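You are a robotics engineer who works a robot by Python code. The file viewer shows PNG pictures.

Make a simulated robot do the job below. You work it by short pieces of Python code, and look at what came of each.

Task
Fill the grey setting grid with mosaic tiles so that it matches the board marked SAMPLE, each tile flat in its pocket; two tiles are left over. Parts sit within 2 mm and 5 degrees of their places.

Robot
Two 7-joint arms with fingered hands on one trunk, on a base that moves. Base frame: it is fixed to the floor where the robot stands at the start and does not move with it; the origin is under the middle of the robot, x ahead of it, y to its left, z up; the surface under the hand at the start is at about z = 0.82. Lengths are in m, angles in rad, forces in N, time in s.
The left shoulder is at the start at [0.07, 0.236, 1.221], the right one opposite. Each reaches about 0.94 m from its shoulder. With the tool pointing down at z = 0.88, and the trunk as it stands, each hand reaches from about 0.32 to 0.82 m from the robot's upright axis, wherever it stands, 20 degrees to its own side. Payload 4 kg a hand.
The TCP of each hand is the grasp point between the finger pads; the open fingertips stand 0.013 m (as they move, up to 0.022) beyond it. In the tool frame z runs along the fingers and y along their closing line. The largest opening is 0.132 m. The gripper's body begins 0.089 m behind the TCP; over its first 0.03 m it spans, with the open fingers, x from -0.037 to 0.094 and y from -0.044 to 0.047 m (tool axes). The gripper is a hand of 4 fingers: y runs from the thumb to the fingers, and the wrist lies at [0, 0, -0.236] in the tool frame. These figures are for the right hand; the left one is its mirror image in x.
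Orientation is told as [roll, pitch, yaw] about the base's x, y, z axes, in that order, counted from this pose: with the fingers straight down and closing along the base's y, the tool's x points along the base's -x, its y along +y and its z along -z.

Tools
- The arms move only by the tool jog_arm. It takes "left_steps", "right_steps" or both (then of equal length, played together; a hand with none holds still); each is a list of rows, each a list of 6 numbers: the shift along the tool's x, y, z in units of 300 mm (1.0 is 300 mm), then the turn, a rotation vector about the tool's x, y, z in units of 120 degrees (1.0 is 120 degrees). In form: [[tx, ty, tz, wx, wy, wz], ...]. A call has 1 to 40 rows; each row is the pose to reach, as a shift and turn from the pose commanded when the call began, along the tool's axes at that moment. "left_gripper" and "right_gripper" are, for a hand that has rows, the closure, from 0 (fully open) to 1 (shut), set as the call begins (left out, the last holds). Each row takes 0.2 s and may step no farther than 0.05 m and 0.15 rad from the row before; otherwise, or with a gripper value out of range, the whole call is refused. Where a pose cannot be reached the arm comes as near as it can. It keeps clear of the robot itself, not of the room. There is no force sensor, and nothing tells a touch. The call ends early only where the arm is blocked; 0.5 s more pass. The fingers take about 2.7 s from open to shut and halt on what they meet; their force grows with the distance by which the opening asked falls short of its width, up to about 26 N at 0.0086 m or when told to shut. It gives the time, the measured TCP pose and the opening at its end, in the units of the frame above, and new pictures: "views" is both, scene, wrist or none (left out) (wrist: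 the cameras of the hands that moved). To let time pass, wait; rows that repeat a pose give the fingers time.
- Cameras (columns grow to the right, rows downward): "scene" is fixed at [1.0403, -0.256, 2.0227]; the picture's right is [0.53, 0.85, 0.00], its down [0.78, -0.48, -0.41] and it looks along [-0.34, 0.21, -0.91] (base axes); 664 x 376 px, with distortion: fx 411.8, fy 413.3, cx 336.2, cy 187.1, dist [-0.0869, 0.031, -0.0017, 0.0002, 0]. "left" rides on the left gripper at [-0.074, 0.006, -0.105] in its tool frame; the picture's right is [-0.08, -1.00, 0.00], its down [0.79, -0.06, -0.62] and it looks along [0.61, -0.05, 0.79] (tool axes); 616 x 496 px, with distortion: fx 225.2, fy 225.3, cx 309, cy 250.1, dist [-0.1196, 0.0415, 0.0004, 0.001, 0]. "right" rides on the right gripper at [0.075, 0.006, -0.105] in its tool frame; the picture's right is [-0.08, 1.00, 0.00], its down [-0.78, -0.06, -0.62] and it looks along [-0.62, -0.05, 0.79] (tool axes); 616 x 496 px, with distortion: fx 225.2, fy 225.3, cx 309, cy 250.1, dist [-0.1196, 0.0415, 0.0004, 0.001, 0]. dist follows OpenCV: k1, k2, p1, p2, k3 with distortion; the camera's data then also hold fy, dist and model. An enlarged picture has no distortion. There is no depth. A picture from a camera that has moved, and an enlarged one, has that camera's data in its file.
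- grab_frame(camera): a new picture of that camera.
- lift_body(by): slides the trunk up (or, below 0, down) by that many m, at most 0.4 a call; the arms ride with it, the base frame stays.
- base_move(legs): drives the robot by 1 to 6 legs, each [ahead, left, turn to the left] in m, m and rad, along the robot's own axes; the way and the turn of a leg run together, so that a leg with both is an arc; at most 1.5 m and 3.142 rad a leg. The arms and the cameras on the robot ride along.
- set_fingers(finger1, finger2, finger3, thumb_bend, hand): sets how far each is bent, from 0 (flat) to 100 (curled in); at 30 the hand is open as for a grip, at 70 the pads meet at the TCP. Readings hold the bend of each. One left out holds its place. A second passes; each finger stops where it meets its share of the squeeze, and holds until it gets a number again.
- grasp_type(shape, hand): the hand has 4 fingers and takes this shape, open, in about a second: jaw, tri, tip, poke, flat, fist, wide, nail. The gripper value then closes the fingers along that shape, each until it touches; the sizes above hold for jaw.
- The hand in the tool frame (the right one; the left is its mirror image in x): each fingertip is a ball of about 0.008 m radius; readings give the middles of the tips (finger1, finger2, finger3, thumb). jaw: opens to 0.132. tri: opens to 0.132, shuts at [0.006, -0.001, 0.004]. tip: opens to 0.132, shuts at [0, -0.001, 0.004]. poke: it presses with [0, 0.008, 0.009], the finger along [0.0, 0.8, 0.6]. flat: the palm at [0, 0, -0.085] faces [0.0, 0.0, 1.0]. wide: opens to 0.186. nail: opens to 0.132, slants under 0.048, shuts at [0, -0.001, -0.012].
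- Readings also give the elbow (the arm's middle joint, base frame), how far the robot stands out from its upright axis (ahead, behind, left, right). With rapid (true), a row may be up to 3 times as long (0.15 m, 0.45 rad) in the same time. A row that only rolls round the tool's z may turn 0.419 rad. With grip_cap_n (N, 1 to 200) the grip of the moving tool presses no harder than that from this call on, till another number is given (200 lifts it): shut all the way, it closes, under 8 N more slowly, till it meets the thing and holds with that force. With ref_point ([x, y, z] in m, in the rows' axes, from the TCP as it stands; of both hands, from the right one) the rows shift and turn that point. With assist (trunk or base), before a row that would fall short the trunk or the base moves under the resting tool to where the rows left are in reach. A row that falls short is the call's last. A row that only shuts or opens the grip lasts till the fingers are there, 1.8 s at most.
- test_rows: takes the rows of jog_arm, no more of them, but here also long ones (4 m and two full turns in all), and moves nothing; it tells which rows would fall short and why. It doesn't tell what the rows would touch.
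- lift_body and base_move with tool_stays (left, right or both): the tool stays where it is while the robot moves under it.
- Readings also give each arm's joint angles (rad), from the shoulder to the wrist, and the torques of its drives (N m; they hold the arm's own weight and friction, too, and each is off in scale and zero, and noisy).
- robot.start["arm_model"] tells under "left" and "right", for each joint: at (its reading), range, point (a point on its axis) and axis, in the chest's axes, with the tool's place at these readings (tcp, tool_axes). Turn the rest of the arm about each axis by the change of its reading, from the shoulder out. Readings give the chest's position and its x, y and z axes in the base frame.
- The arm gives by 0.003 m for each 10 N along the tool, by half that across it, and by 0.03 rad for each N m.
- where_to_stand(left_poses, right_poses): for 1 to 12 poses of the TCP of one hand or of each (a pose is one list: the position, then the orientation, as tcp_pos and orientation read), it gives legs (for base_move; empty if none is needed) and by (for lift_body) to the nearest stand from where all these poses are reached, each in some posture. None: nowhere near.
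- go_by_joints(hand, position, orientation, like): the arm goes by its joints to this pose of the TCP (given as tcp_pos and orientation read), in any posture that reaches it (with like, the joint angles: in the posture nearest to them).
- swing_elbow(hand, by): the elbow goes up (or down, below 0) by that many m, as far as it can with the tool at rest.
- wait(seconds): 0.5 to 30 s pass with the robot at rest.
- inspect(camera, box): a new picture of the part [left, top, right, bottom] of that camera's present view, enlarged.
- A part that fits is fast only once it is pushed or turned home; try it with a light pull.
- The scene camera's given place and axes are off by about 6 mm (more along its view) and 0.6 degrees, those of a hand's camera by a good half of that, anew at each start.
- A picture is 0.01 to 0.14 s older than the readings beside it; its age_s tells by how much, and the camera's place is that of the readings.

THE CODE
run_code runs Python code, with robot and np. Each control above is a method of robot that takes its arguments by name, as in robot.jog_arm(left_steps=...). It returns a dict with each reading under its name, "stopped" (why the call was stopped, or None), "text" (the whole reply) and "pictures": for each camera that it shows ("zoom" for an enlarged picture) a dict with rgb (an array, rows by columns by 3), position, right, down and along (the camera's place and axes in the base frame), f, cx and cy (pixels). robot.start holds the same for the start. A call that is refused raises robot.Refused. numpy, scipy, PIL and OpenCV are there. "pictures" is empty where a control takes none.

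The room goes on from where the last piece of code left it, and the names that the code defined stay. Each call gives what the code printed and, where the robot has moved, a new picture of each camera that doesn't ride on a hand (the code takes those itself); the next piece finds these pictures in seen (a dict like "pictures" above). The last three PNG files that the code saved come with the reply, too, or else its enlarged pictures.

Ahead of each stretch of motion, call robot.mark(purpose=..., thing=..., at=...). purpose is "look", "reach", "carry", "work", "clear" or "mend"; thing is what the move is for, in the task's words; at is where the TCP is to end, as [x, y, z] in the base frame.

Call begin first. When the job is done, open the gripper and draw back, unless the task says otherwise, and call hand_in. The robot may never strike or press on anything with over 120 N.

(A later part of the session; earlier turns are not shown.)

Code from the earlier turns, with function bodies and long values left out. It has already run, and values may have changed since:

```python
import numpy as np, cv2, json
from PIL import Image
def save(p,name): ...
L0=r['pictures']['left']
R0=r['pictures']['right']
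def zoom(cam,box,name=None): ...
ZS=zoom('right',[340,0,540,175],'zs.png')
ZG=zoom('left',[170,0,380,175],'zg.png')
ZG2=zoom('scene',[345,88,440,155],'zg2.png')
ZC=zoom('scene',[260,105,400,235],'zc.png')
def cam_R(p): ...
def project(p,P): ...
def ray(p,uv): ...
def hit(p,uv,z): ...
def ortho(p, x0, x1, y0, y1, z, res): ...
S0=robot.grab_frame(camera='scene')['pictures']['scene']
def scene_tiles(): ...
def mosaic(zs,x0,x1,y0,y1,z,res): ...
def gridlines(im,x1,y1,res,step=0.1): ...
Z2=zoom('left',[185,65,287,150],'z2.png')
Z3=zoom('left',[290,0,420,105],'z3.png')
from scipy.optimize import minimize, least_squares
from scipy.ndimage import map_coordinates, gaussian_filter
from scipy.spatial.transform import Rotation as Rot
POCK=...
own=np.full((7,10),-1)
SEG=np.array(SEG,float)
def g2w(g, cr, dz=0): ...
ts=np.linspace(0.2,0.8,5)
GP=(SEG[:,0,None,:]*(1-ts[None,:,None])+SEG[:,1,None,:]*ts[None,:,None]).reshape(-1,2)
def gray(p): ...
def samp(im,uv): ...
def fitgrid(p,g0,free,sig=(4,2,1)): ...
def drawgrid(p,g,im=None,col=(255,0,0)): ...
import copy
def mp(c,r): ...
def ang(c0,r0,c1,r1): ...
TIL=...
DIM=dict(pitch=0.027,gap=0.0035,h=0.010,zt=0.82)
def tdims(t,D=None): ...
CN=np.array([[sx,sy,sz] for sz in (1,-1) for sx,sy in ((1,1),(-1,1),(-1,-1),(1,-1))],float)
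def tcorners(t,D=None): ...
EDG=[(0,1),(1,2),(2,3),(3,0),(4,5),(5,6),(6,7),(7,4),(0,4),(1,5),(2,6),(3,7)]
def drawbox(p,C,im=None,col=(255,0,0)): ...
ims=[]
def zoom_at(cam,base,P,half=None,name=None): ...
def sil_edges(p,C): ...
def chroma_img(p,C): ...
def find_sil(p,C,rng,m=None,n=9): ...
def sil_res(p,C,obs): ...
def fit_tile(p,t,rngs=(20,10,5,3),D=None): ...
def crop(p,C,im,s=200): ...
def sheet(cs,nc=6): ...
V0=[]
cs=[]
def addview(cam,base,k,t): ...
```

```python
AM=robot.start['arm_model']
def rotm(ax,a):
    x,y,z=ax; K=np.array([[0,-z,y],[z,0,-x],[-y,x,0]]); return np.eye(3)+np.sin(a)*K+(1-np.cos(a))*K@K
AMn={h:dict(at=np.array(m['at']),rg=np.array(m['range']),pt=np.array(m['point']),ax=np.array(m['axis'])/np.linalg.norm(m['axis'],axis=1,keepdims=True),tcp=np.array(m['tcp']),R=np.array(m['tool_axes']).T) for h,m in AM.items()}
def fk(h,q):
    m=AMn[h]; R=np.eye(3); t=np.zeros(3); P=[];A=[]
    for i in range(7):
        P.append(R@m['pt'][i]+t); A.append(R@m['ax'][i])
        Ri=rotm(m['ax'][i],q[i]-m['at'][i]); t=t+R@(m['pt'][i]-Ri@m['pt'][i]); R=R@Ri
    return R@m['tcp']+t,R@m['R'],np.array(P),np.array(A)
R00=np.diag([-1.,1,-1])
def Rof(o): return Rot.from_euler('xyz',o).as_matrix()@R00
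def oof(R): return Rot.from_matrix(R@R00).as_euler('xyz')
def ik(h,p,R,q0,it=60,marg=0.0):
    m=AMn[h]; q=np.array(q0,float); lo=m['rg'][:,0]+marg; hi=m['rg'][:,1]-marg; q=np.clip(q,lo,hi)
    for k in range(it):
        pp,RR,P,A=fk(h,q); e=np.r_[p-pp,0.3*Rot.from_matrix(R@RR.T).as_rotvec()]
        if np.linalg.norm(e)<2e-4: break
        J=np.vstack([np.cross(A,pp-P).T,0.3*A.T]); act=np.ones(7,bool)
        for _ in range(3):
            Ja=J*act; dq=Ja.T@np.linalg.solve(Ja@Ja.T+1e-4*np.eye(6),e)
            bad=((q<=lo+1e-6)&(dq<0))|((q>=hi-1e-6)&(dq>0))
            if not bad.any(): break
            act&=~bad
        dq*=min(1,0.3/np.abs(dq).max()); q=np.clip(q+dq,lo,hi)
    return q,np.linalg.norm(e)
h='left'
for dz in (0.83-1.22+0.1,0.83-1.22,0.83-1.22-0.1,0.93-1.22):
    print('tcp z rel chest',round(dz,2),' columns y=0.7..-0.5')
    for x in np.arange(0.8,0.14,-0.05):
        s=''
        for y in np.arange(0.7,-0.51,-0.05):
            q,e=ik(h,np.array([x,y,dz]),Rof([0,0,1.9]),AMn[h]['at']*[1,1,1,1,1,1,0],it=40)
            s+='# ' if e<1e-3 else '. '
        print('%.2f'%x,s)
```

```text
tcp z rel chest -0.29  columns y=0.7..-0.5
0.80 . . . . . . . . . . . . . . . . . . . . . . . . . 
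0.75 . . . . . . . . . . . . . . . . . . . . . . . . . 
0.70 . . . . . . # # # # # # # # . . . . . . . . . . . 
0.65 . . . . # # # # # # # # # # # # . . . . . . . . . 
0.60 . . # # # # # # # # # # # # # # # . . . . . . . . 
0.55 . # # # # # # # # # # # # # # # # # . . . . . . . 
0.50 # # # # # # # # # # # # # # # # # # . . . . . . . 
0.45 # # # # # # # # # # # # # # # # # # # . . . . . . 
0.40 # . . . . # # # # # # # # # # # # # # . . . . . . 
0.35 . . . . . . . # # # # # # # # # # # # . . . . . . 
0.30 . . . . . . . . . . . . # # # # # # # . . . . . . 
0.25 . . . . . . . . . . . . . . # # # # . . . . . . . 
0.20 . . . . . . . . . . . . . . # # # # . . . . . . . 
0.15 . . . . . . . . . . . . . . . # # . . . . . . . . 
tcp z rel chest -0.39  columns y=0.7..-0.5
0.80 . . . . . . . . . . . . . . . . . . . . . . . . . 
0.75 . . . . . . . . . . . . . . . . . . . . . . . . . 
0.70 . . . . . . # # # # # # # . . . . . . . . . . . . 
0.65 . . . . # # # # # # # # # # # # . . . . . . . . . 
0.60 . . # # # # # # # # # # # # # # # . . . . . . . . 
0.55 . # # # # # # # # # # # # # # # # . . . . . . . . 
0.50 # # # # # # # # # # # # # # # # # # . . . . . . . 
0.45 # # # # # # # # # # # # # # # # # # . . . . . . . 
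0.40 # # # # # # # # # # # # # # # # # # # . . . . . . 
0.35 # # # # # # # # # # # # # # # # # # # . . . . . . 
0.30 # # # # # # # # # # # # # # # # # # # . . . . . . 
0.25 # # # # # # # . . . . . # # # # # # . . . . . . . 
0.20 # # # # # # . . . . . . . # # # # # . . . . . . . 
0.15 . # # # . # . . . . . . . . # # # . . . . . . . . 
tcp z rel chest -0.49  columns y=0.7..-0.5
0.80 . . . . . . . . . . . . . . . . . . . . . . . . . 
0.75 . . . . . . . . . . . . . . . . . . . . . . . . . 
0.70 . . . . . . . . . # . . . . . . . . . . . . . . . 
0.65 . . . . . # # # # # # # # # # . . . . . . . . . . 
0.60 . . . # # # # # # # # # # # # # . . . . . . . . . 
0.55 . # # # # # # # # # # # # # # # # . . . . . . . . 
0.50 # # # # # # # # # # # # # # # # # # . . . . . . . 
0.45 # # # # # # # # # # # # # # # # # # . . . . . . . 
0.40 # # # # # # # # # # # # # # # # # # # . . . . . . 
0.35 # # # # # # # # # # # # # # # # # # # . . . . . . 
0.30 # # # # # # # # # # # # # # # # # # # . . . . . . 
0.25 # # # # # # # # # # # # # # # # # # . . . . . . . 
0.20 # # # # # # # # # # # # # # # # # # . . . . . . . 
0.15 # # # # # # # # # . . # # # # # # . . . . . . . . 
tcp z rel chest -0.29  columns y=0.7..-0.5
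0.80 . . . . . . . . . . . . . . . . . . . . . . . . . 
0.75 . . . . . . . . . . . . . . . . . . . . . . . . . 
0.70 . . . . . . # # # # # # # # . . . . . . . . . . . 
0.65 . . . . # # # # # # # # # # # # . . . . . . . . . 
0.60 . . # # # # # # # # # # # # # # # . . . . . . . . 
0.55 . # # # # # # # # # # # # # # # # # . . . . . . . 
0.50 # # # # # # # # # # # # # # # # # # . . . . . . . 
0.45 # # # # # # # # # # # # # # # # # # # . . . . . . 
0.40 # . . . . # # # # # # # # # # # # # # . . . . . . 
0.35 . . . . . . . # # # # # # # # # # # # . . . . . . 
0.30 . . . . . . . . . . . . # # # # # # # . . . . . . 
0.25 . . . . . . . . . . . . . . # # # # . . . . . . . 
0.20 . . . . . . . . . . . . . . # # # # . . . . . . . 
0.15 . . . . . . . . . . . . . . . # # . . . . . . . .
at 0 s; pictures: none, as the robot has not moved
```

```python
ST=robot.start
CMD={h:(np.array(ST[h+'_tcp_pos']),Rof(ST[h+'_orientation'])) for h in('left','right')}
def row(cur,p,R):
    p0,R0_=cur
    return list(R0_.T@(np.array(p)-p0)/0.3)+list(Rot.from_matrix(R0_.T@R).as_rotvec()/np.radians(120))
def test(h,poses):
    rows=[row(CMD[h],p,Rof(o)) for p,o in poses]
    r=robot.test_rows(**{h+'_steps':rows}); return r
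for P in ([0.7,0.24,0.83],[0.74,0.24,0.83],[0.78,0.24,0.83],[0.82,0.24,0.83]):
    r=test('left',[(P,[0,0,0])]); print(P,r['text'])
print(r.keys())
for x in (0.72,0.74,0.76,0.78):
    best=9
    for s in range(15):
        rg=AMn['left']['rg']; q0=rg[:,0]+np.random.rand(7)*(rg[:,1]-rg[:,0])
        q,e=ik('left',np.array([x,0.24,-0.39]),Rof([0,0,1.9]),q0,it=100)
        if e<best: best=e;qb=q
    print(x,best,np.round(qb,2))
```

```text
[0.7, 0.24, 0.83] every row is in reach
left fingertips at the last pose, as now bent (base frame): [[0.722, 0.313, 0.825], [0.699, 0.313, 0.825], [0.676, 0.313, 0.825], [0.699, 0.163, 0.827]]
[0.74, 0.24, 0.83] left hand would fall short: row 1 (row 1: joint 3 at its end (1 is at the shoulder); short by 0.017 m and 0.0 rad; another posture of the arm reaches the last pose; with assist the robot looks for a place from which the rows are in reach)
left fingertips at the last pose, as now bent (base frame): [[0.762, 0.313, 0.825], [0.739, 0.313, 0.825], [0.716, 0.313, 0.825], [0.739, 0.163, 0.827]]
[0.78, 0.24, 0.83] left hand would fall short: row 1 (row 1: joint 3 at its end (1 is at the shoulder); short by 0.063 m and 0.0 rad; the last pose is in reach with the trunk moved by -0.1 m; with assist the robot looks for a place from which the rows are in reach)
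left fingertips at the last pose, as now bent (base frame): [[0.802, 0.313, 0.826], [0.779, 0.313, 0.825], [0.756, 0.313, 0.825], [0.779, 0.163, 0.827]]
[0.82, 0.24, 0.83] left hand would fall short: row 1 (row 1: joint 3 at its end (1 is at the shoulder); short by 0.109 m and 0.0 rad; no clear posture reaches the last pose from here; it does with the base 0.1 m ahead and 0.0 to the left and the trunk moved by -0.15; it does with the tool turned by [0.0, -0.524, 0.0] rad about the base axes; with assist the robot looks for a place from which the rows are in reach)
left fingertips at the last pose, as now bent (base frame): [[0.842, 0.313, 0.826], [0.819, 0.313, 0.826], [0.796, 0.313, 0.826], [0.819, 0.163, 0.827]]
dict_keys(['stopped', 'text', 'left hand would fall short', 'left fingertips at the last pose, as now bent (base frame)', 'pictures'])
0.72 1.7865239861177415e-05 [ 0.96 -0.02 -0.11  0.74  0.55 -1.72  3.  ]
0.74 1.2758475975995287e-05 [ 1.03  0.01  0.02  0.62 -0.11 -1.65 -2.72]
0.76 0.0014539820596286622 [ 1.26  0.01  0.    0.18 -0.   -1.44 -2.82]
0.78 0.021222327764431823 [ 1.18  0.01  0.    0.33 -0.   -1.51 -2.82]
at 0 s; pictures: scene
```

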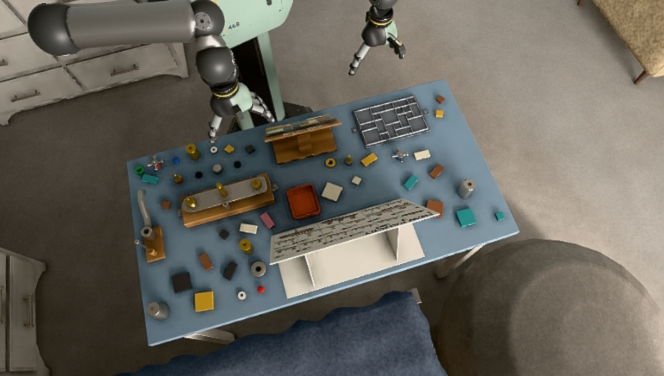

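```python
def corr(p,c):
    # c: shift(3, m) and rotation(3, rad) in the camera's own axes
    R=cam_R(p); R2=R@Rot.from_rotvec(c[3:6]).as_matrix(); q=dict(p)
    q['position']=p['position']+R@c[:3]; q['right'],q['down'],q['along']=R2.T; return q
gL,_=fitgrid(ZG,[0.47637,0.29265,-0.24645,0.02678,0.83],[0,1,2,3]); gS,_=fitgrid(ZG2,[0.47833,0.31657,-0.26476,0.02743,0.83],[0,1,2,3])
GC=np.array([[0,0],[8,0],[8,5],[0,5]],float)
OB=[]
for v in V0:
    if (v['cam'],v['k']) in (('right','C2L'),): continue
    OB.append((v['cam'],v['p'],v['k'],project(v['p'],[v['t'][0],v['t'][1],0.825])))
keys=list(TIL)
def unpack(x):
    cc={'scene':x[0:6],'left':x[6:12],'right':x[12:18]}; g=x[18:23]; zt=x[23]; T=x[24:].reshape(-1,2); return cc,g,zt,T
def res(x):
    cc,g,zt,T=unpack(x); r=[]
    r+=list(cc['scene']/[.006,.006,.012,.0105,.0105,.0105])
    for h in('left','right'): r+=list(cc[h]/[.003,.003,.004,.006,.006,.006])
    r+=[(zt-0.82)/0.005,(g[4]-zt-0.010)/0.002]
    for cam,p,k,uv in OB:
        P=np.r_[T[keys.index(k)],zt+0.005]; q=corr(p,cc[cam]); dist=np.linalg.norm(P-q['position'])
        r+=list((project(q,P)-uv)/p['f']*dist/0.0015)
    for cam,p,g0 in(('left',ZG,gL),('scene',ZG2,gS)):
        q=corr(p,cc[cam]); dist=np.linalg.norm(g2w(g,[4,2.5])-q['position'])
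        r+=list(((project(q,g2w(g,GC))-project(p,g2w(g0,GC)))/p['f']*dist/0.0005).ravel())
    return np.array(r)
x0=np.r_[np.zeros(18),gL,0.82,np.array([TIL[k][:2] for k in keys]).ravel()]
sol=least_squares(res,x0,x_scale=0.001,loss='soft_l1'); CC,G,zt,T=unpack(sol.x)
print({k:np.round(v,4) for k,v in CC.items()},np.round(G,5),zt,sol.cost)
TIL0=copy.deepcopy(TIL)
for k,xy in zip(keys,T):
    v=[v for v in V0 if v['k']==k and v['cam']=='scene'][0]
    TIL[k]=[xy[0],xy[1],v['t'][2]+(G[2]-gS[2])]+TIL[k][3:]
    print(k,np.round(TIL[k][:3],4))
Sc=corr(S0,CC['scene']); Rc=corr(R0,CC['right']); Lc=corr(L0,CC['left'])
print('table',hit(Sc,[[126,162],[444,79],[519,233],[148,346]],zt))
def tri(*pp):
    A=np.zeros((3,3));b=np.zeros(3)
    for p,uv in pp:
        d=ray(p,uv)[0]; Mx=np.eye(3)-np.outer(d,d); A+=Mx; b+=Mx@p['position']
    return np.linalg.solve(A,b)
ZSc=corr(ZS,CC['right']); ZCc=corr(ZC,CC['scene'])
print('sample top corners',tri((ZSc,(69,378)),(ZCc,(143,107))),tri((ZSc,(532,486)),(ZCc,(366,56))))
print('sheet top corner',tri((Rc,(270,376)),(Sc,(269,265))))
print('sheet foot',tri((Rc,(287,226)),(Sc,(272,235))))
```

```text
{'scene': array([-0.0037,  0.0021,  0.0082, -0.0073, -0.0065, -0.0129]), 'left': array([-0.0005, -0.0007, -0.0046,  0.0014, -0.0035,  0.0022]), 'right': array([ 0.0001, -0.0015, -0.001 ,  0.005 ,  0.0082, -0.0026])} [ 0.48018  0.29457 -0.2504   0.02708  0.82908] 0.8202878634995655 14.137986704693358
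T1 [ 0.9414  0.3951 -0.2991]
T4 [ 0.8888  0.3008 -0.2983]
B4 [ 0.8137  0.2307 -0.7107]
B2L [ 0.7147  0.313  -1.3056]
T2L [ 0.7029  0.2188 -1.2681]
C2L [ 0.642   0.309  -1.8444]
Y1L [ 0.5416  0.4531 -0.656 ]
B1L [ 0.4985  0.4923 -1.3793]
Y2 [ 0.5664  0.1482 -1.4771]
C1 [ 0.6063  0.0781 -1.0683]
C4 [ 0.6003 -0.0115 -0.9291]
P2 [ 0.5819 -0.228   0.0897]
C2R [ 0.5727 -0.2897 -2.2573]
D1R [ 0.5534 -0.3617 -1.1486]
D2 [ 0.6617 -0.394  -0.9351]
B2R [ 0.6002 -0.4444  0.0276]
Y4 [ 0.7024 -0.4971 -0.3963]
D4 [ 0.6178 -0.5342 -0.2344]
B1R [ 0.3704 -0.4803 -0.6509]
T2R [ 0.2585 -0.4928 -2.3105]
Y1R [ 0.2948 -0.2244 -1.1743]
D1N [ 0.3299 -0.1658 -1.4345]
table [[ 0.15362106 -0.54136524  0.82028786]
 [ 0.43114427  0.56171731  0.82028786]
 [ 1.01364334  0.40975683  0.82028786]
 [ 0.73270233 -0.6870358   0.82028786]]
sample top corners [ 0.41959477 -0.12776751  0.97312028] [0.48254727 0.09596257 0.97285885]
sheet top corner [ 0.77757537 -0.27786098  1.08403948]
sheet foot [ 0.62897503 -0.23984143  0.82896998]
at 0 s; pictures: none, as the robot has not moved
```

```python
a=zoom('scene',[150,0,420,152],'a.png'); b=zoom('left',[260,150,616,440],'b.png'); c=zoom('scene',[100,190,560,376],'c.png')
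```

```text
at 0 s; pictures: a.png, b.png, c.png
```

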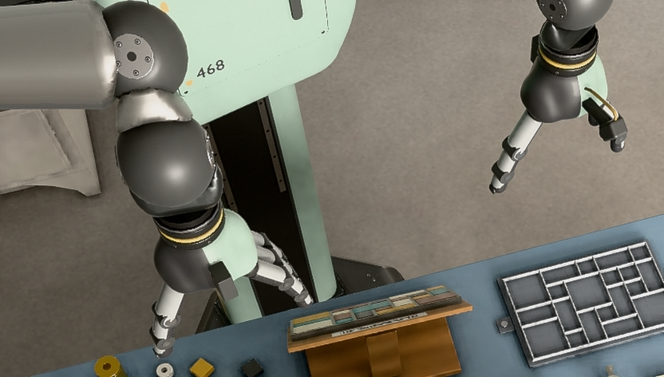

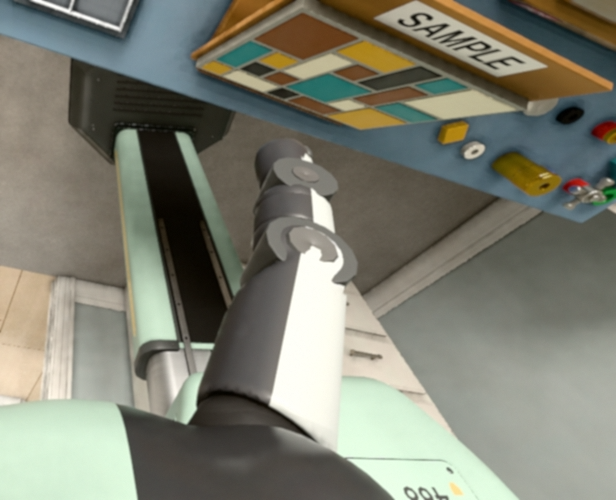

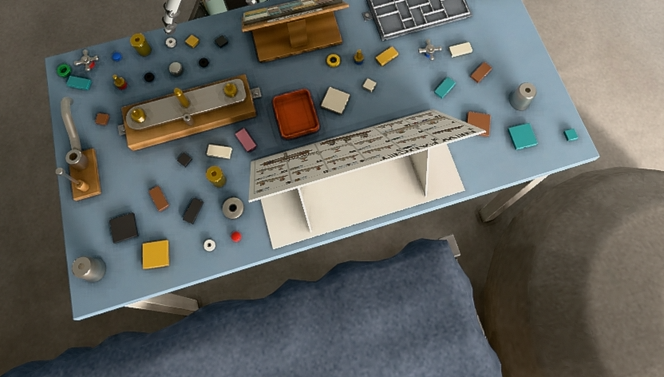

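```python
TY=-0.25
def dl(P): 
    P=np.asarray(P); c,s=np.cos(TY),np.sin(TY); return np.array([c*P[0]+s*P[1],-s*P[0]+c*P[1]])
def xy(d,l):
    c,s=np.cos(TY),np.sin(TY); return np.array([c*d-s*l,s*d+c*l])
LAST=dict(robot.start)
CMD={h:(np.array(ST[h+'_tcp_pos']),Rof([0,0,0])) for h in('left','right')}
YAW={'left':0.0,'right':0.0}
def upd(r):
    for k,v in r.items():
        if k not in('pictures',): LAST[k]=v
    return r
def meas(h): return np.array(LAST[h+'_tcp_pos']),Rof(LAST[h+'_orientation'])
def path(h,wps,step=0.04,rstep=0.14,blend=0.03,ease=True,nmin=1):
    """wps: list of (pos,yaw). Rounded polyline, eased at both ends; returns list of (pos,yaw)."""
    pts=[np.r_[CMD[h][0],YAW[h]]]+[np.r_[p,y] for p,y in wps]
    dense=[pts[0]]
    for i in range(1,len(pts)):
        if i<len(pts)-1:
            a,b,c=pts[i-1],pts[i],pts[i+1]
            la=np.linalg.norm((b-a)[:3]); lb=np.linalg.norm((c-b)[:3])
            A=b+(a-b)*min(0.5,blend/max(la,1e-9)); B=b+(c-b)*min(0.5,blend/max(lb,1e-9))
            s=dense[-1]
            for t in np.linspace(0,1,30)[1:]: dense.append(s+(A-s)*t)
            for t in np.linspace(0,1,20)[1:]: dense.append((1-t)**2*A+2*t*(1-t)*b+t*t*B)
        else:
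            s=dense[-1]
            for t in np.linspace(0,1,30)[1:]: dense.append(s+(pts[i]-s)*t)
    D=np.array(dense); d=np.diff(D,axis=0)
    c=np.r_[0,np.cumsum(np.maximum(np.linalg.norm(d[:,:3],axis=1)/step,np.abs(d[:,3])/rstep))]
    tot=c[-1]
    if tot<1e-6: return [(D[-1,:3],D[-1,3])]*nmin
    n=max(nmin,int(np.ceil(tot+(1.6 if ease and tot>1 else 0))))
    w=np.ones(n)
    if ease and n>=4: w[0]=0.6; w[-1]=0.3; w[-2]=0.7
    elif ease and n>=2: w[-1]=0.5
    while tot/w.sum()>1.0: w=np.r_[w[:1],1,w[1:]]
    u=np.cumsum(w)/w.sum()*tot
    Q=np.stack([np.interp(u,c,D[:,k]) for k in range(4)],1)
    return [(q[:3],q[3]) for q in Q]
TILT={'left':np.eye(3),'right':np.eye(3)}
def rows_of(h,pl): return [row(CMD[h],p,Rof([0,0,y])) for p,y in pl]
def check(h,pl):
    r=robot.test_rows(**{h+'_steps':rows_of(h,pl)}); return r['text'].split('\n')[0]
def run(h,pl,grip=None,cap=None,views=None,show=True):
    assert len(pl)<=40,len(pl)
    kw={h+'_steps':rows_of(h,pl)}
    if grip is not None: kw[h+'_gripper']=float(grip)
    if cap is not None: kw['grip_cap_n']=cap
    if views: kw['views']=views
    r=upd(robot.jog_arm(**kw))
    CMD[h]=(np.array(pl[-1][0]),Rof([0,0,pl[-1][1]])); YAW[h]=pl[-1][1]
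    p,R=meas(h)
    if show: print(h,'t',r['time'],'rows',len(pl),'pos',p,'err mm',np.round((p-CMD[h][0])*1e3,1),'rot err',np.round(Rot.from_matrix(R@CMD[h][1].T).as_rotvec(),4),'w',r[h+'_width'],'q',np.round(r[h+'_joint angles'],2),'stopped',r['stopped'])
    if r['stopped'] or 'short' in r['text']: print(r['text'])
    return r
def gv(w): return float(np.clip(1-w/0.132,0,1))
t=TIL['Y1L']; psi=t[2]+np.pi/2
pl=path('left',[([t[0]-0.005,t[1]-0.01,0.96],psi)])
print(len(pl),check('left',pl))
robot.mark(purpose='reach',thing='small yellow mosaic tile',at=[t[0],t[1],0.83])
r=upd(robot.grasp_type(shape='nail',hand='left')); print(r['text'])
r=run('left',pl,grip=gv(0.036),views='wrist'); print(r['text'])
L1=r['pictures']['left']; save(L1,'l1.png')
```

```text
9 every row is in reach
time: 0.9
left_tcp_pos: [0.4225, 0.2397, 1.1029]
left_orientation: [0.002, 0.002, 0.001]
left_width: 0.1317
left_shape: nail
left_bend: [4.0, 30.0, 4.0, 25.0]
left_fingertips: [[-0.0234, 0.0985, -0.0094], [0.0, 0.0737, 0.0049], [0.0222, 0.099, -0.0092], [-0.0006, -0.0759, 0.0037]]
left_joint angles: [2.461, 0.827, -2.019, 2.155, -1.463, 0.609, -1.913]
left_joint torques: [12.48, -5.98, 6.61, -3.15, -0.1, 0.08, 0.02]
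left_elbow: [0.2416, 0.4744, 1.4126]
right_tcp_pos: [0.45, -0.1827, 1.1483]
right_orientation: [-0.001, 0.001, 0.0]
right_width: 0.1317
right_shape: jaw
right_bend: [30.0, 30.0, 30.0, 30.0]
right_fingertips: [[0.0234, 0.0738, 0.0046], [-0.0001, 0.0744, 0.0054], [-0.0232, 0.0738, 0.0058], [0.0006, -0.0751, 0.0039]]
right_joint angles: [2.468, 0.623, -1.967, 1.972, -1.463, 0.714, 1.243]
right_joint torques: [14.93, -4.8, 7.11, -3.53, 0.09, -0.08, -0.09]
right_elbow: [0.2675, -0.4138, 1.4471]
trunk travel left (down, up): [-0.7, 0.24]
robot x, y, heading: [-0.0032, -0.0031, -0.0]
stands out: [0.522, 0.288, 0.55, 0.49]
chest position: [0.0027, -0.0001, 1.2203]
chest axes: [[1.0, 0.0, -0.003], [0.0, 1.0, -0.0003], [0.003, 0.0003, 1.0]]
left t 3.2 rows 9 pos [0.5339 0.4401 0.9585] err mm [-2.7 -3.  -1.5] rot err [0.0024 0.0032 0.0012] w 0.0422 q [ 2.22  0.96 -2.4   1.6  -1.29  0.35 -1.68] stopped None
time: 3.2
left_tcp_pos: [0.5339, 0.4401, 0.9585]
left_orientation: [0.004, 0.0, 0.916]
left_width: 0.0422
left_shape: nail
left_bend: [1.0, 65.0, 1.0, 42.0]
left_fingertips: [[-0.0228, 0.102, -0.0124], [-0.0001, 0.0258, -0.0115], [0.0231, 0.1029, -0.0118], [0.0007, -0.0332, -0.01]]
left_joint angles: [2.22, 0.956, -2.4, 1.6, -1.288, 0.346, -1.684]
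left_joint torques: [16.38, -8.46, 7.51, -2.2, -0.23, 0.17, -0.06]
left_elbow: [0.2578, 0.5061, 1.3323]
right_tcp_pos: [0.45, -0.1822, 1.1484]
right_orientation: [-0.003, 0.001, 0.0]
right_width: 0.1317
right_shape: jaw
right_bend: [30.0, 30.0, 30.0, 30.0]
right_fingertips: [[0.0234, 0.0738, 0.0046], [-0.0001, 0.0744, 0.0054], [-0.0232, 0.0738, 0.0058], [0.0006, -0.0751, 0.0039]]
right_joint angles: [2.47, 0.625, -1.965, 1.976, -1.461, 0.712, 1.244]
right_joint torques: [14.5, -4.74, 7.04, -3.95, 0.0, -0.06, -0.12]
right_elbow: [0.2675, -0.4138, 1.4471]
left joints allow a turn about the tool's z of: [1.222, -4.712]
trunk travel left (down, up): [-0.7, 0.24]
robot x, y, heading: [-0.0032, -0.0031, -0.0]
stands out: [0.603, 0.288, 0.589, 0.49]
chest position: [0.0032, 0.0005, 1.2205]
chest axes: [[1.0, 0.0, -0.0034], [0.0, 1.0, -0.0007], [0.0034, 0.0007, 1.0]]
at 3 s; pictures: scene, l1.png
```

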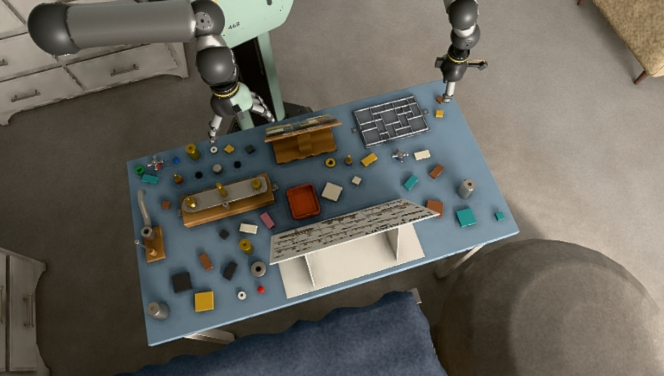

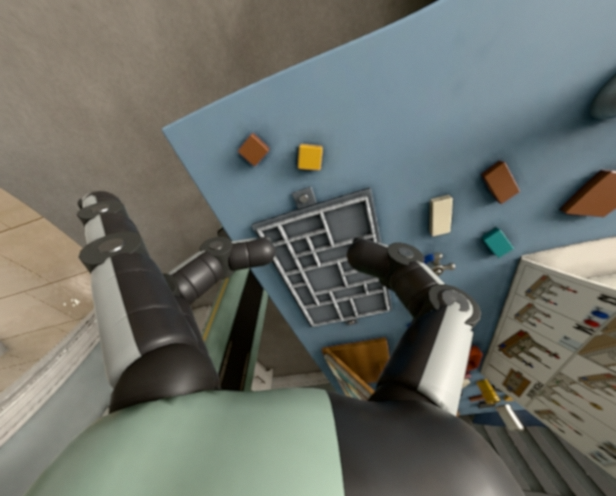

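```python
L1=robot.grab_frame(camera='left')['pictures']['left']
a=zoom('left',[210,190,430,330],'a.png'); b=zoom('left',[225,110,345,206],'b.png'); c=zoom('scene',[400,50,511,125],'c.png')
r=robot.test_rows(left_steps=[[0,0,0,0,0,0]]); print(r['text'])
print({k:(v if k!='rgb' else v.shape) for k,v in L1.items()})
```

```text
every row is in reach
left fingertips at the last pose, as now bent (base frame): [[0.468, 0.523, 0.971], [0.515, 0.458, 0.971], [0.44, 0.486, 0.971], [0.559, 0.424, 0.972]]
{'position': array([0.5747, 0.5047, 1.0635]), 'right': array([ 0.8372, -0.547 , -0.0023]), 'down': array([-0.4299, -0.6606,  0.6155]), 'along': array([-0.3382, -0.5144, -0.7881]), 'f': 225.2, 'cx': 309.0, 'cy': 250.1, 'fy': 225.3, 'dist': array([-0.1196,  0.0415,  0.0004,  0.001 ,  0.    ]), 'model': 'radial', 'age_s': 0.036, 'rgb': (496, 616, 3)}
at 3 s; pictures: scene, a.png, b.png, c.png
```

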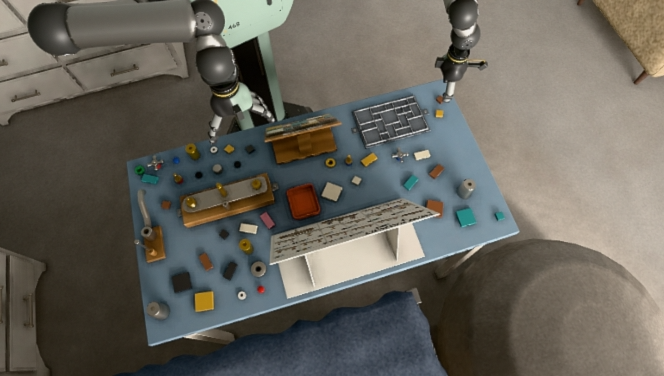

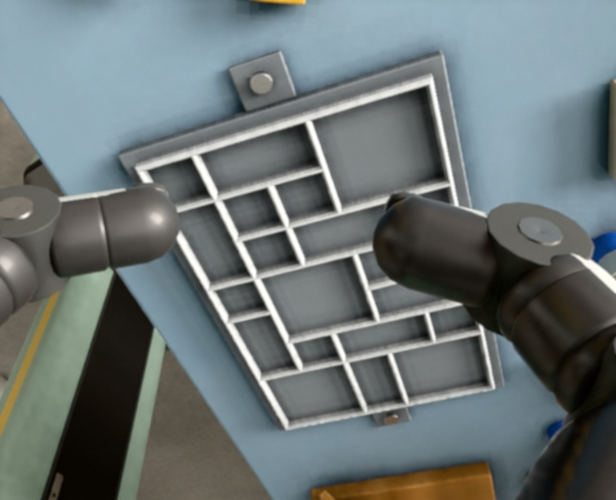

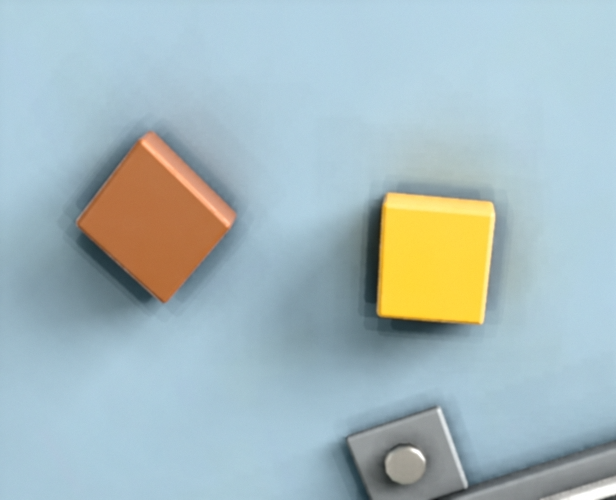

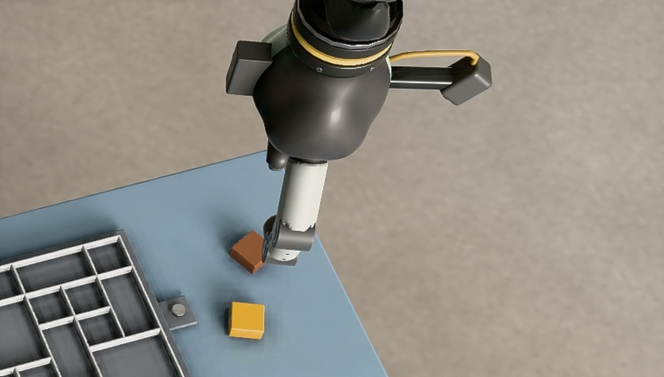

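```python
a=zoom('left',[200,215,290,288],'a.png'); b=zoom('left',[335,215,425,288],'b.png'); 
ZY=zoom('left',[235,120,338,200],'c.png')
ZG1=zoom('left',[250,180,400,335])
ZG1a=zoom('left',[250,180,353,263]); ZG1b=zoom('left',[290,180,393,263]); ZG1c=zoom('left',[290,255,393,338])
for Z in (a,b,ZY): print({k:(v if k!='rgb' else v.shape) for k,v in Z.items() if k in('f','cx','cy')})
```

```text
{'f': 1482.3, 'cx': 741.0, 'cy': 240.6}
{'f': 1480.9, 'cx': -171.5, 'cy': 240.9}
{'f': 1282.6, 'cx': 444.3, 'cy': 783.5}
at 3 s; pictures: a.png, b.png, c.png
```

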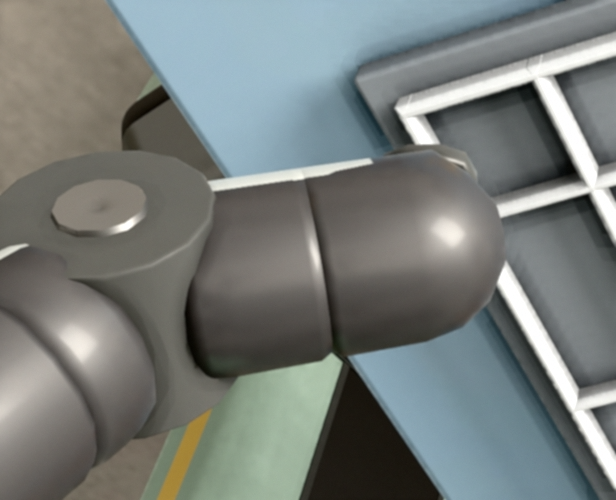

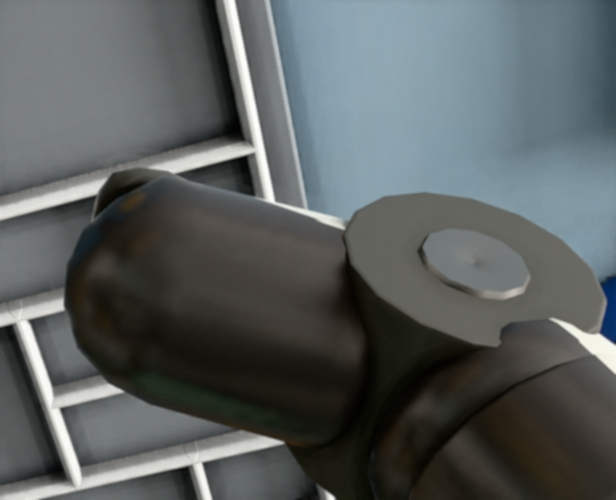

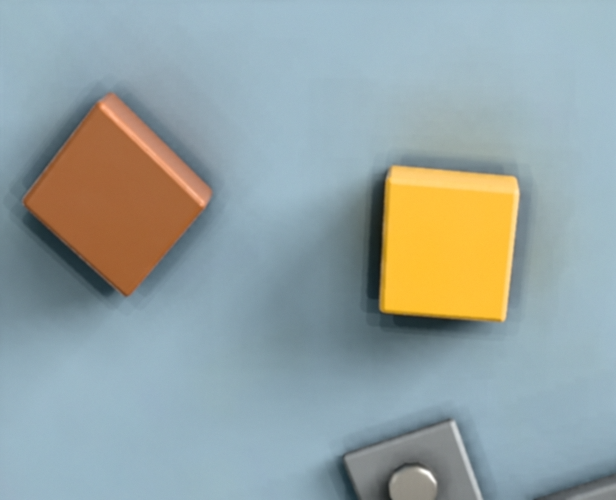

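```python
L1c=corr(L1,CC['left'])
ZZ={}
for k in ('C2L','B2L','T2L','B4'):
    ZZ[k]=zoom_at('left',L1c,TIL[k][:2]+[0.825])
im=np.vstack([np.hstack([ZZ['C2L']['rgb'],ZZ['B2L']['rgb']]),np.hstack([ZZ['T2L']['rgb'],ZZ['B4']['rgb']])])
Image.fromarray(im).save('a.png')
Image.fromarray(np.hstack([ZG1a['rgb'],ZG1b['rgb']])).save('b.png')
```

```text
at 3 s; pictures: a.png, b.png
```

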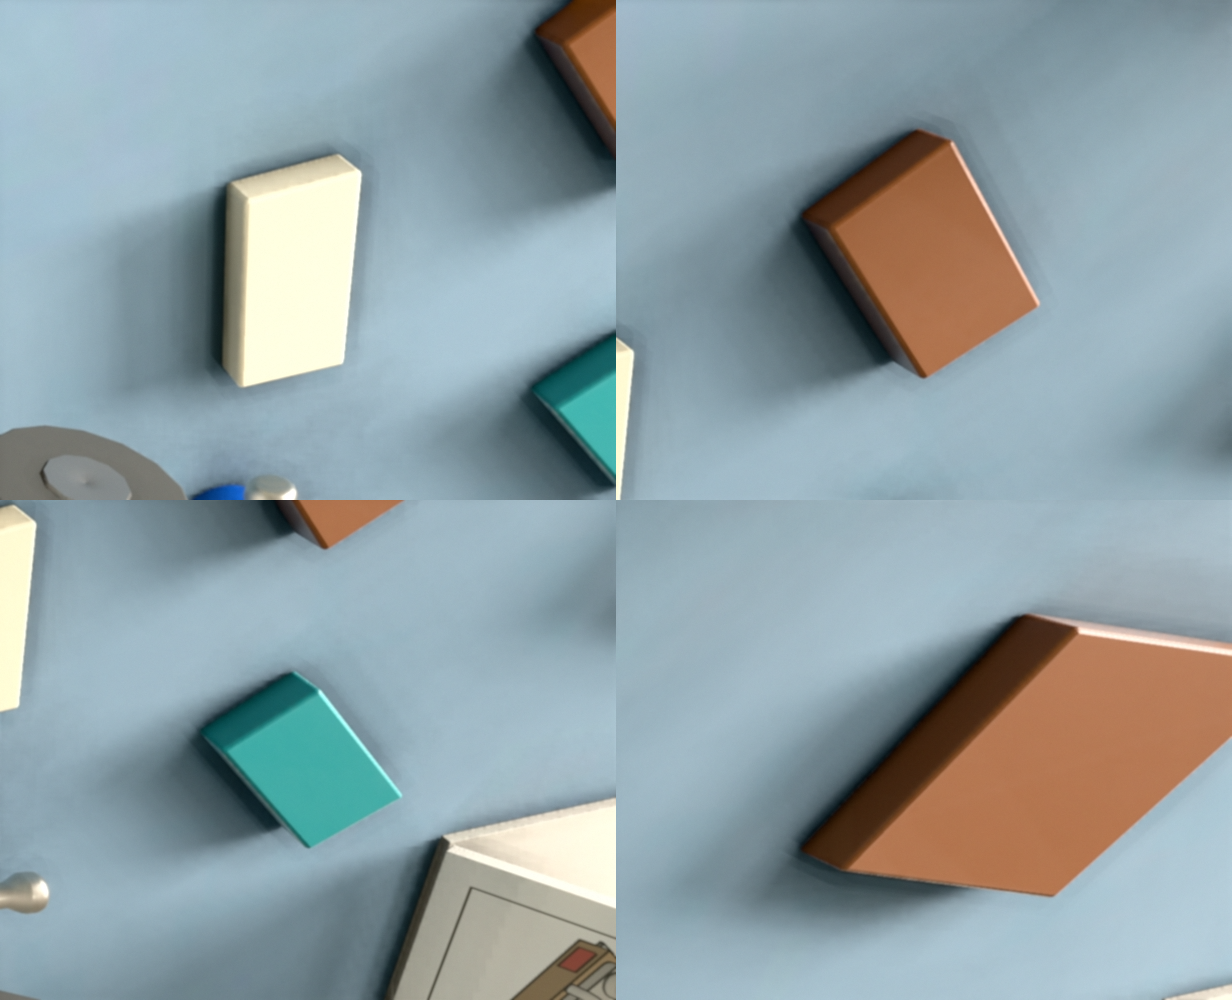

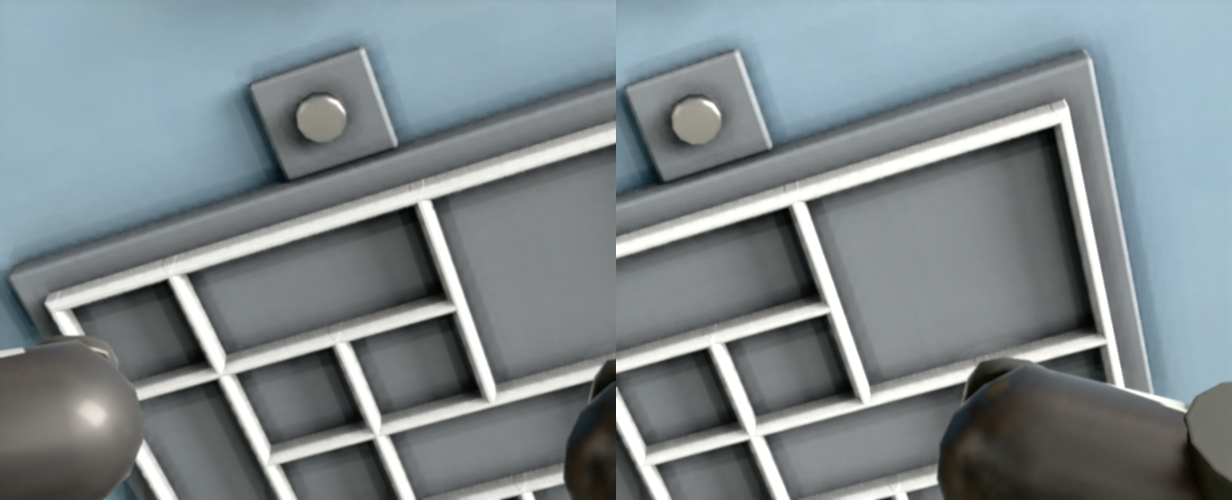

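```python
pts={'B2L':[(217,231),(335,141),(424,304),(307,378),(187,215),(302,129)],'T2L':[(228,254),(320,190),(402,296),(309,348),(200,233),(293,171)],'C2L':[(245,197),(361,171),(344,363),(242,387),(228,182),(339,154)]}
for k,uv in pts.items():
    p=corr(ZZ[k],CC['left']); uv=np.array(uv,float)
    def f(v):
        x,y,a,l,w,h=v; R=Rot.from_euler('z',a).as_matrix()
        C=np.array([[-1,-1,1],[-1,1,1],[1,1,1],[1,-1,1],[-1,-1,-1],[-1,1,-1]])*[l/2,w/2,h/2]@R.T+[x,y,0.82+h/2]
        return (project(p,C)-uv).ravel()
    r=least_squares(f,TIL[k][:3]+[.05,.023,.01],x_scale=1e-3); print(k,np.round(r.x,4),np.round(np.abs(r.fun).max(),1))
g1,fv=fitgrid(corr(ZG1,CC['left']),G,[0,1,2,3],sig=(6,3,1.5)); print(g1,fv)
Image.fromarray(drawgrid(corr(ZG1,CC['left']),g1)).save('a.png')
# brightness profiles across the walls
import matplotlib; matplotlib.use('Agg'); import matplotlib.pyplot as plt
fig,ax=plt.subplots(3,1,figsize=(12,10))
for a_,(Z,c0,c1) in zip(ax,((ZG1b,(8.8,4.0),(5.5,4.0)),(ZG1b,(7.0,5.8),(7.0,2.5)),(ZG1a,(8.8,1.5),(5.5,1.5)))):
    p=corr(Z,CC['left']); s=np.linspace(0,1,900); cr=np.array(c0)+(np.array(c1)-c0)*s[:,None]
    v=samp(gray(p),project(p,g2w(g1,cr))); d=np.linalg.norm(cr-c0,axis=1)*g1[3]*1e3-0.8*g1[3]*1e3
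    a_.plot(d,v); a_.set_xticks(np.arange(-20,70,2)); a_.grid()
    for cc in (cr[220],cr[760]):
        dd=g2w(g1,cc)-p['position']; e=g2w(g1,c1)-g2w(g1,c0); e/=np.linalg.norm(e); print('tan',dd@e/-dd[2])
plt.savefig('b.png')
```

```text
B2L [ 0.7128  0.3121 -1.3028  0.049   0.0224  0.0092] 1.8
T2L [ 0.7009  0.2172 -1.2646  0.0487  0.0224  0.0096] 3.1
C2L [ 0.6393  0.3058 -1.8392  0.0506  0.0225  0.0086] 2.9
[ 0.4766558   0.29190718 -0.24968069  0.02734782  0.82908331] -199.58634907774487
Traceback (most recent call last):
  File "code17", line 13, in <module>
    import matplotlib; matplotlib.use('Agg'); import matplotlib.pyplot as plt
    ^^^^^^^^^^^^^^^^^
ModuleNotFoundError: No module named 'matplotlib'
at 3 s; pictures: a.png
```

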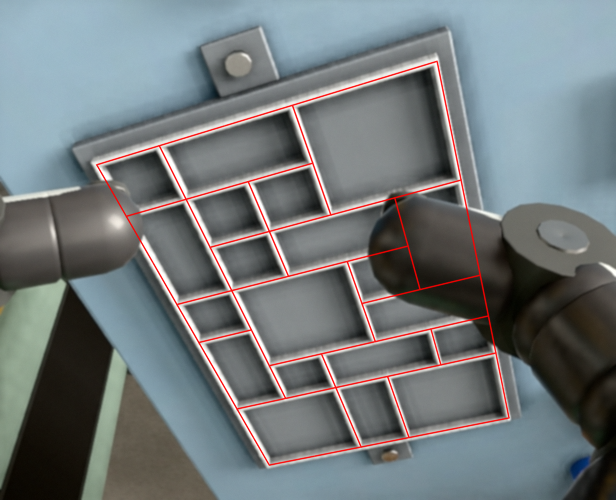

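```python
def bands(p,g,maxlen=4.5e-3):
    im=gray(p); out=[]
    for s in SEG:
        A,B=g2w(g,s); e=(B-A)/np.linalg.norm(B-A); n=np.array([-e[1],e[0],0]); m=(A+B)/2
        dd=m-p['position']
        if dd@n<0: n=-n
        tan=dd@n/-dd[2]
        ss=np.linspace(-0.007,0.007,141); P=m+ss[:,None,None]*n+np.linspace(-0.005,0.005,9)[None,:,None]*e
        uv=project(p,P)
        if uv.min()<2 or uv[...,0].max()>im.shape[1]-3 or uv[...,1].max()>im.shape[0]-3: continue
        v=samp(im,uv).mean(1)
        if v[60:80].max()<190 or v[:15].mean()>170 or v[-15:].mean()>170: continue
        gr=np.gradient(gaussian_filter(v,1)); k=60+np.argmax(v[60:80])
        a=np.argmax(gr[:k]); b=k+np.argmin(gr[k:k+45])
        out.append((tan,ss[a]*1e3,ss[b]*1e3))
    return np.array(out)
O=np.vstack([bands(corr(Z,CC['left']),g1) for Z in (ZG1a,ZG1b,ZG1c)]+[bands(Z,gL) for Z in (Z2,Z3)])
O=O[np.argsort(O[:,0])]
for lo,hi in ((0,.05),(.05,.1),(.1,.2),(.2,.3),(.3,.4),(.4,.5),(.5,.65),(.65,.8),(.8,1.0),(1,1.5)):
    m=(O[:,0]>=lo)&(O[:,0]<hi)
    if m.any(): print(round(O[m,0].mean(),2),m.sum(),np.round(np.median(O[m,2]-O[m,1]),2),np.round(np.median(O[m,1]),2),np.round(np.median(O[m,2]),2))
Image.fromarray(cv2.resize(np.hstack([ZG1a['rgb'][230:480,0:308],ZG1b['rgb'][30:280,280:588]]),None,fx=2,fy=2,interpolation=cv2.INTER_CUBIC)).save('a.png')
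Image.fromarray(ZG1c['rgb']).save('b.png')
```

```text
0.03 8 2.15 -1.0 1.25
0.09 4 1.9 -1.1 0.8
0.15 24 2.6 -1.3 1.35
0.25 13 3.2 -1.6 1.5
0.35 11 3.8 -2.1 1.5
0.47 3 4.7 -2.4 2.3
0.57 12 4.7 -3.25 1.5
0.75 7 3.4 -1.8 1.6
0.91 3 3.6 -1.7 1.9
1.26 14 4.2 -1.6 2.7
at 3 s; pictures: a.png, b.png
```

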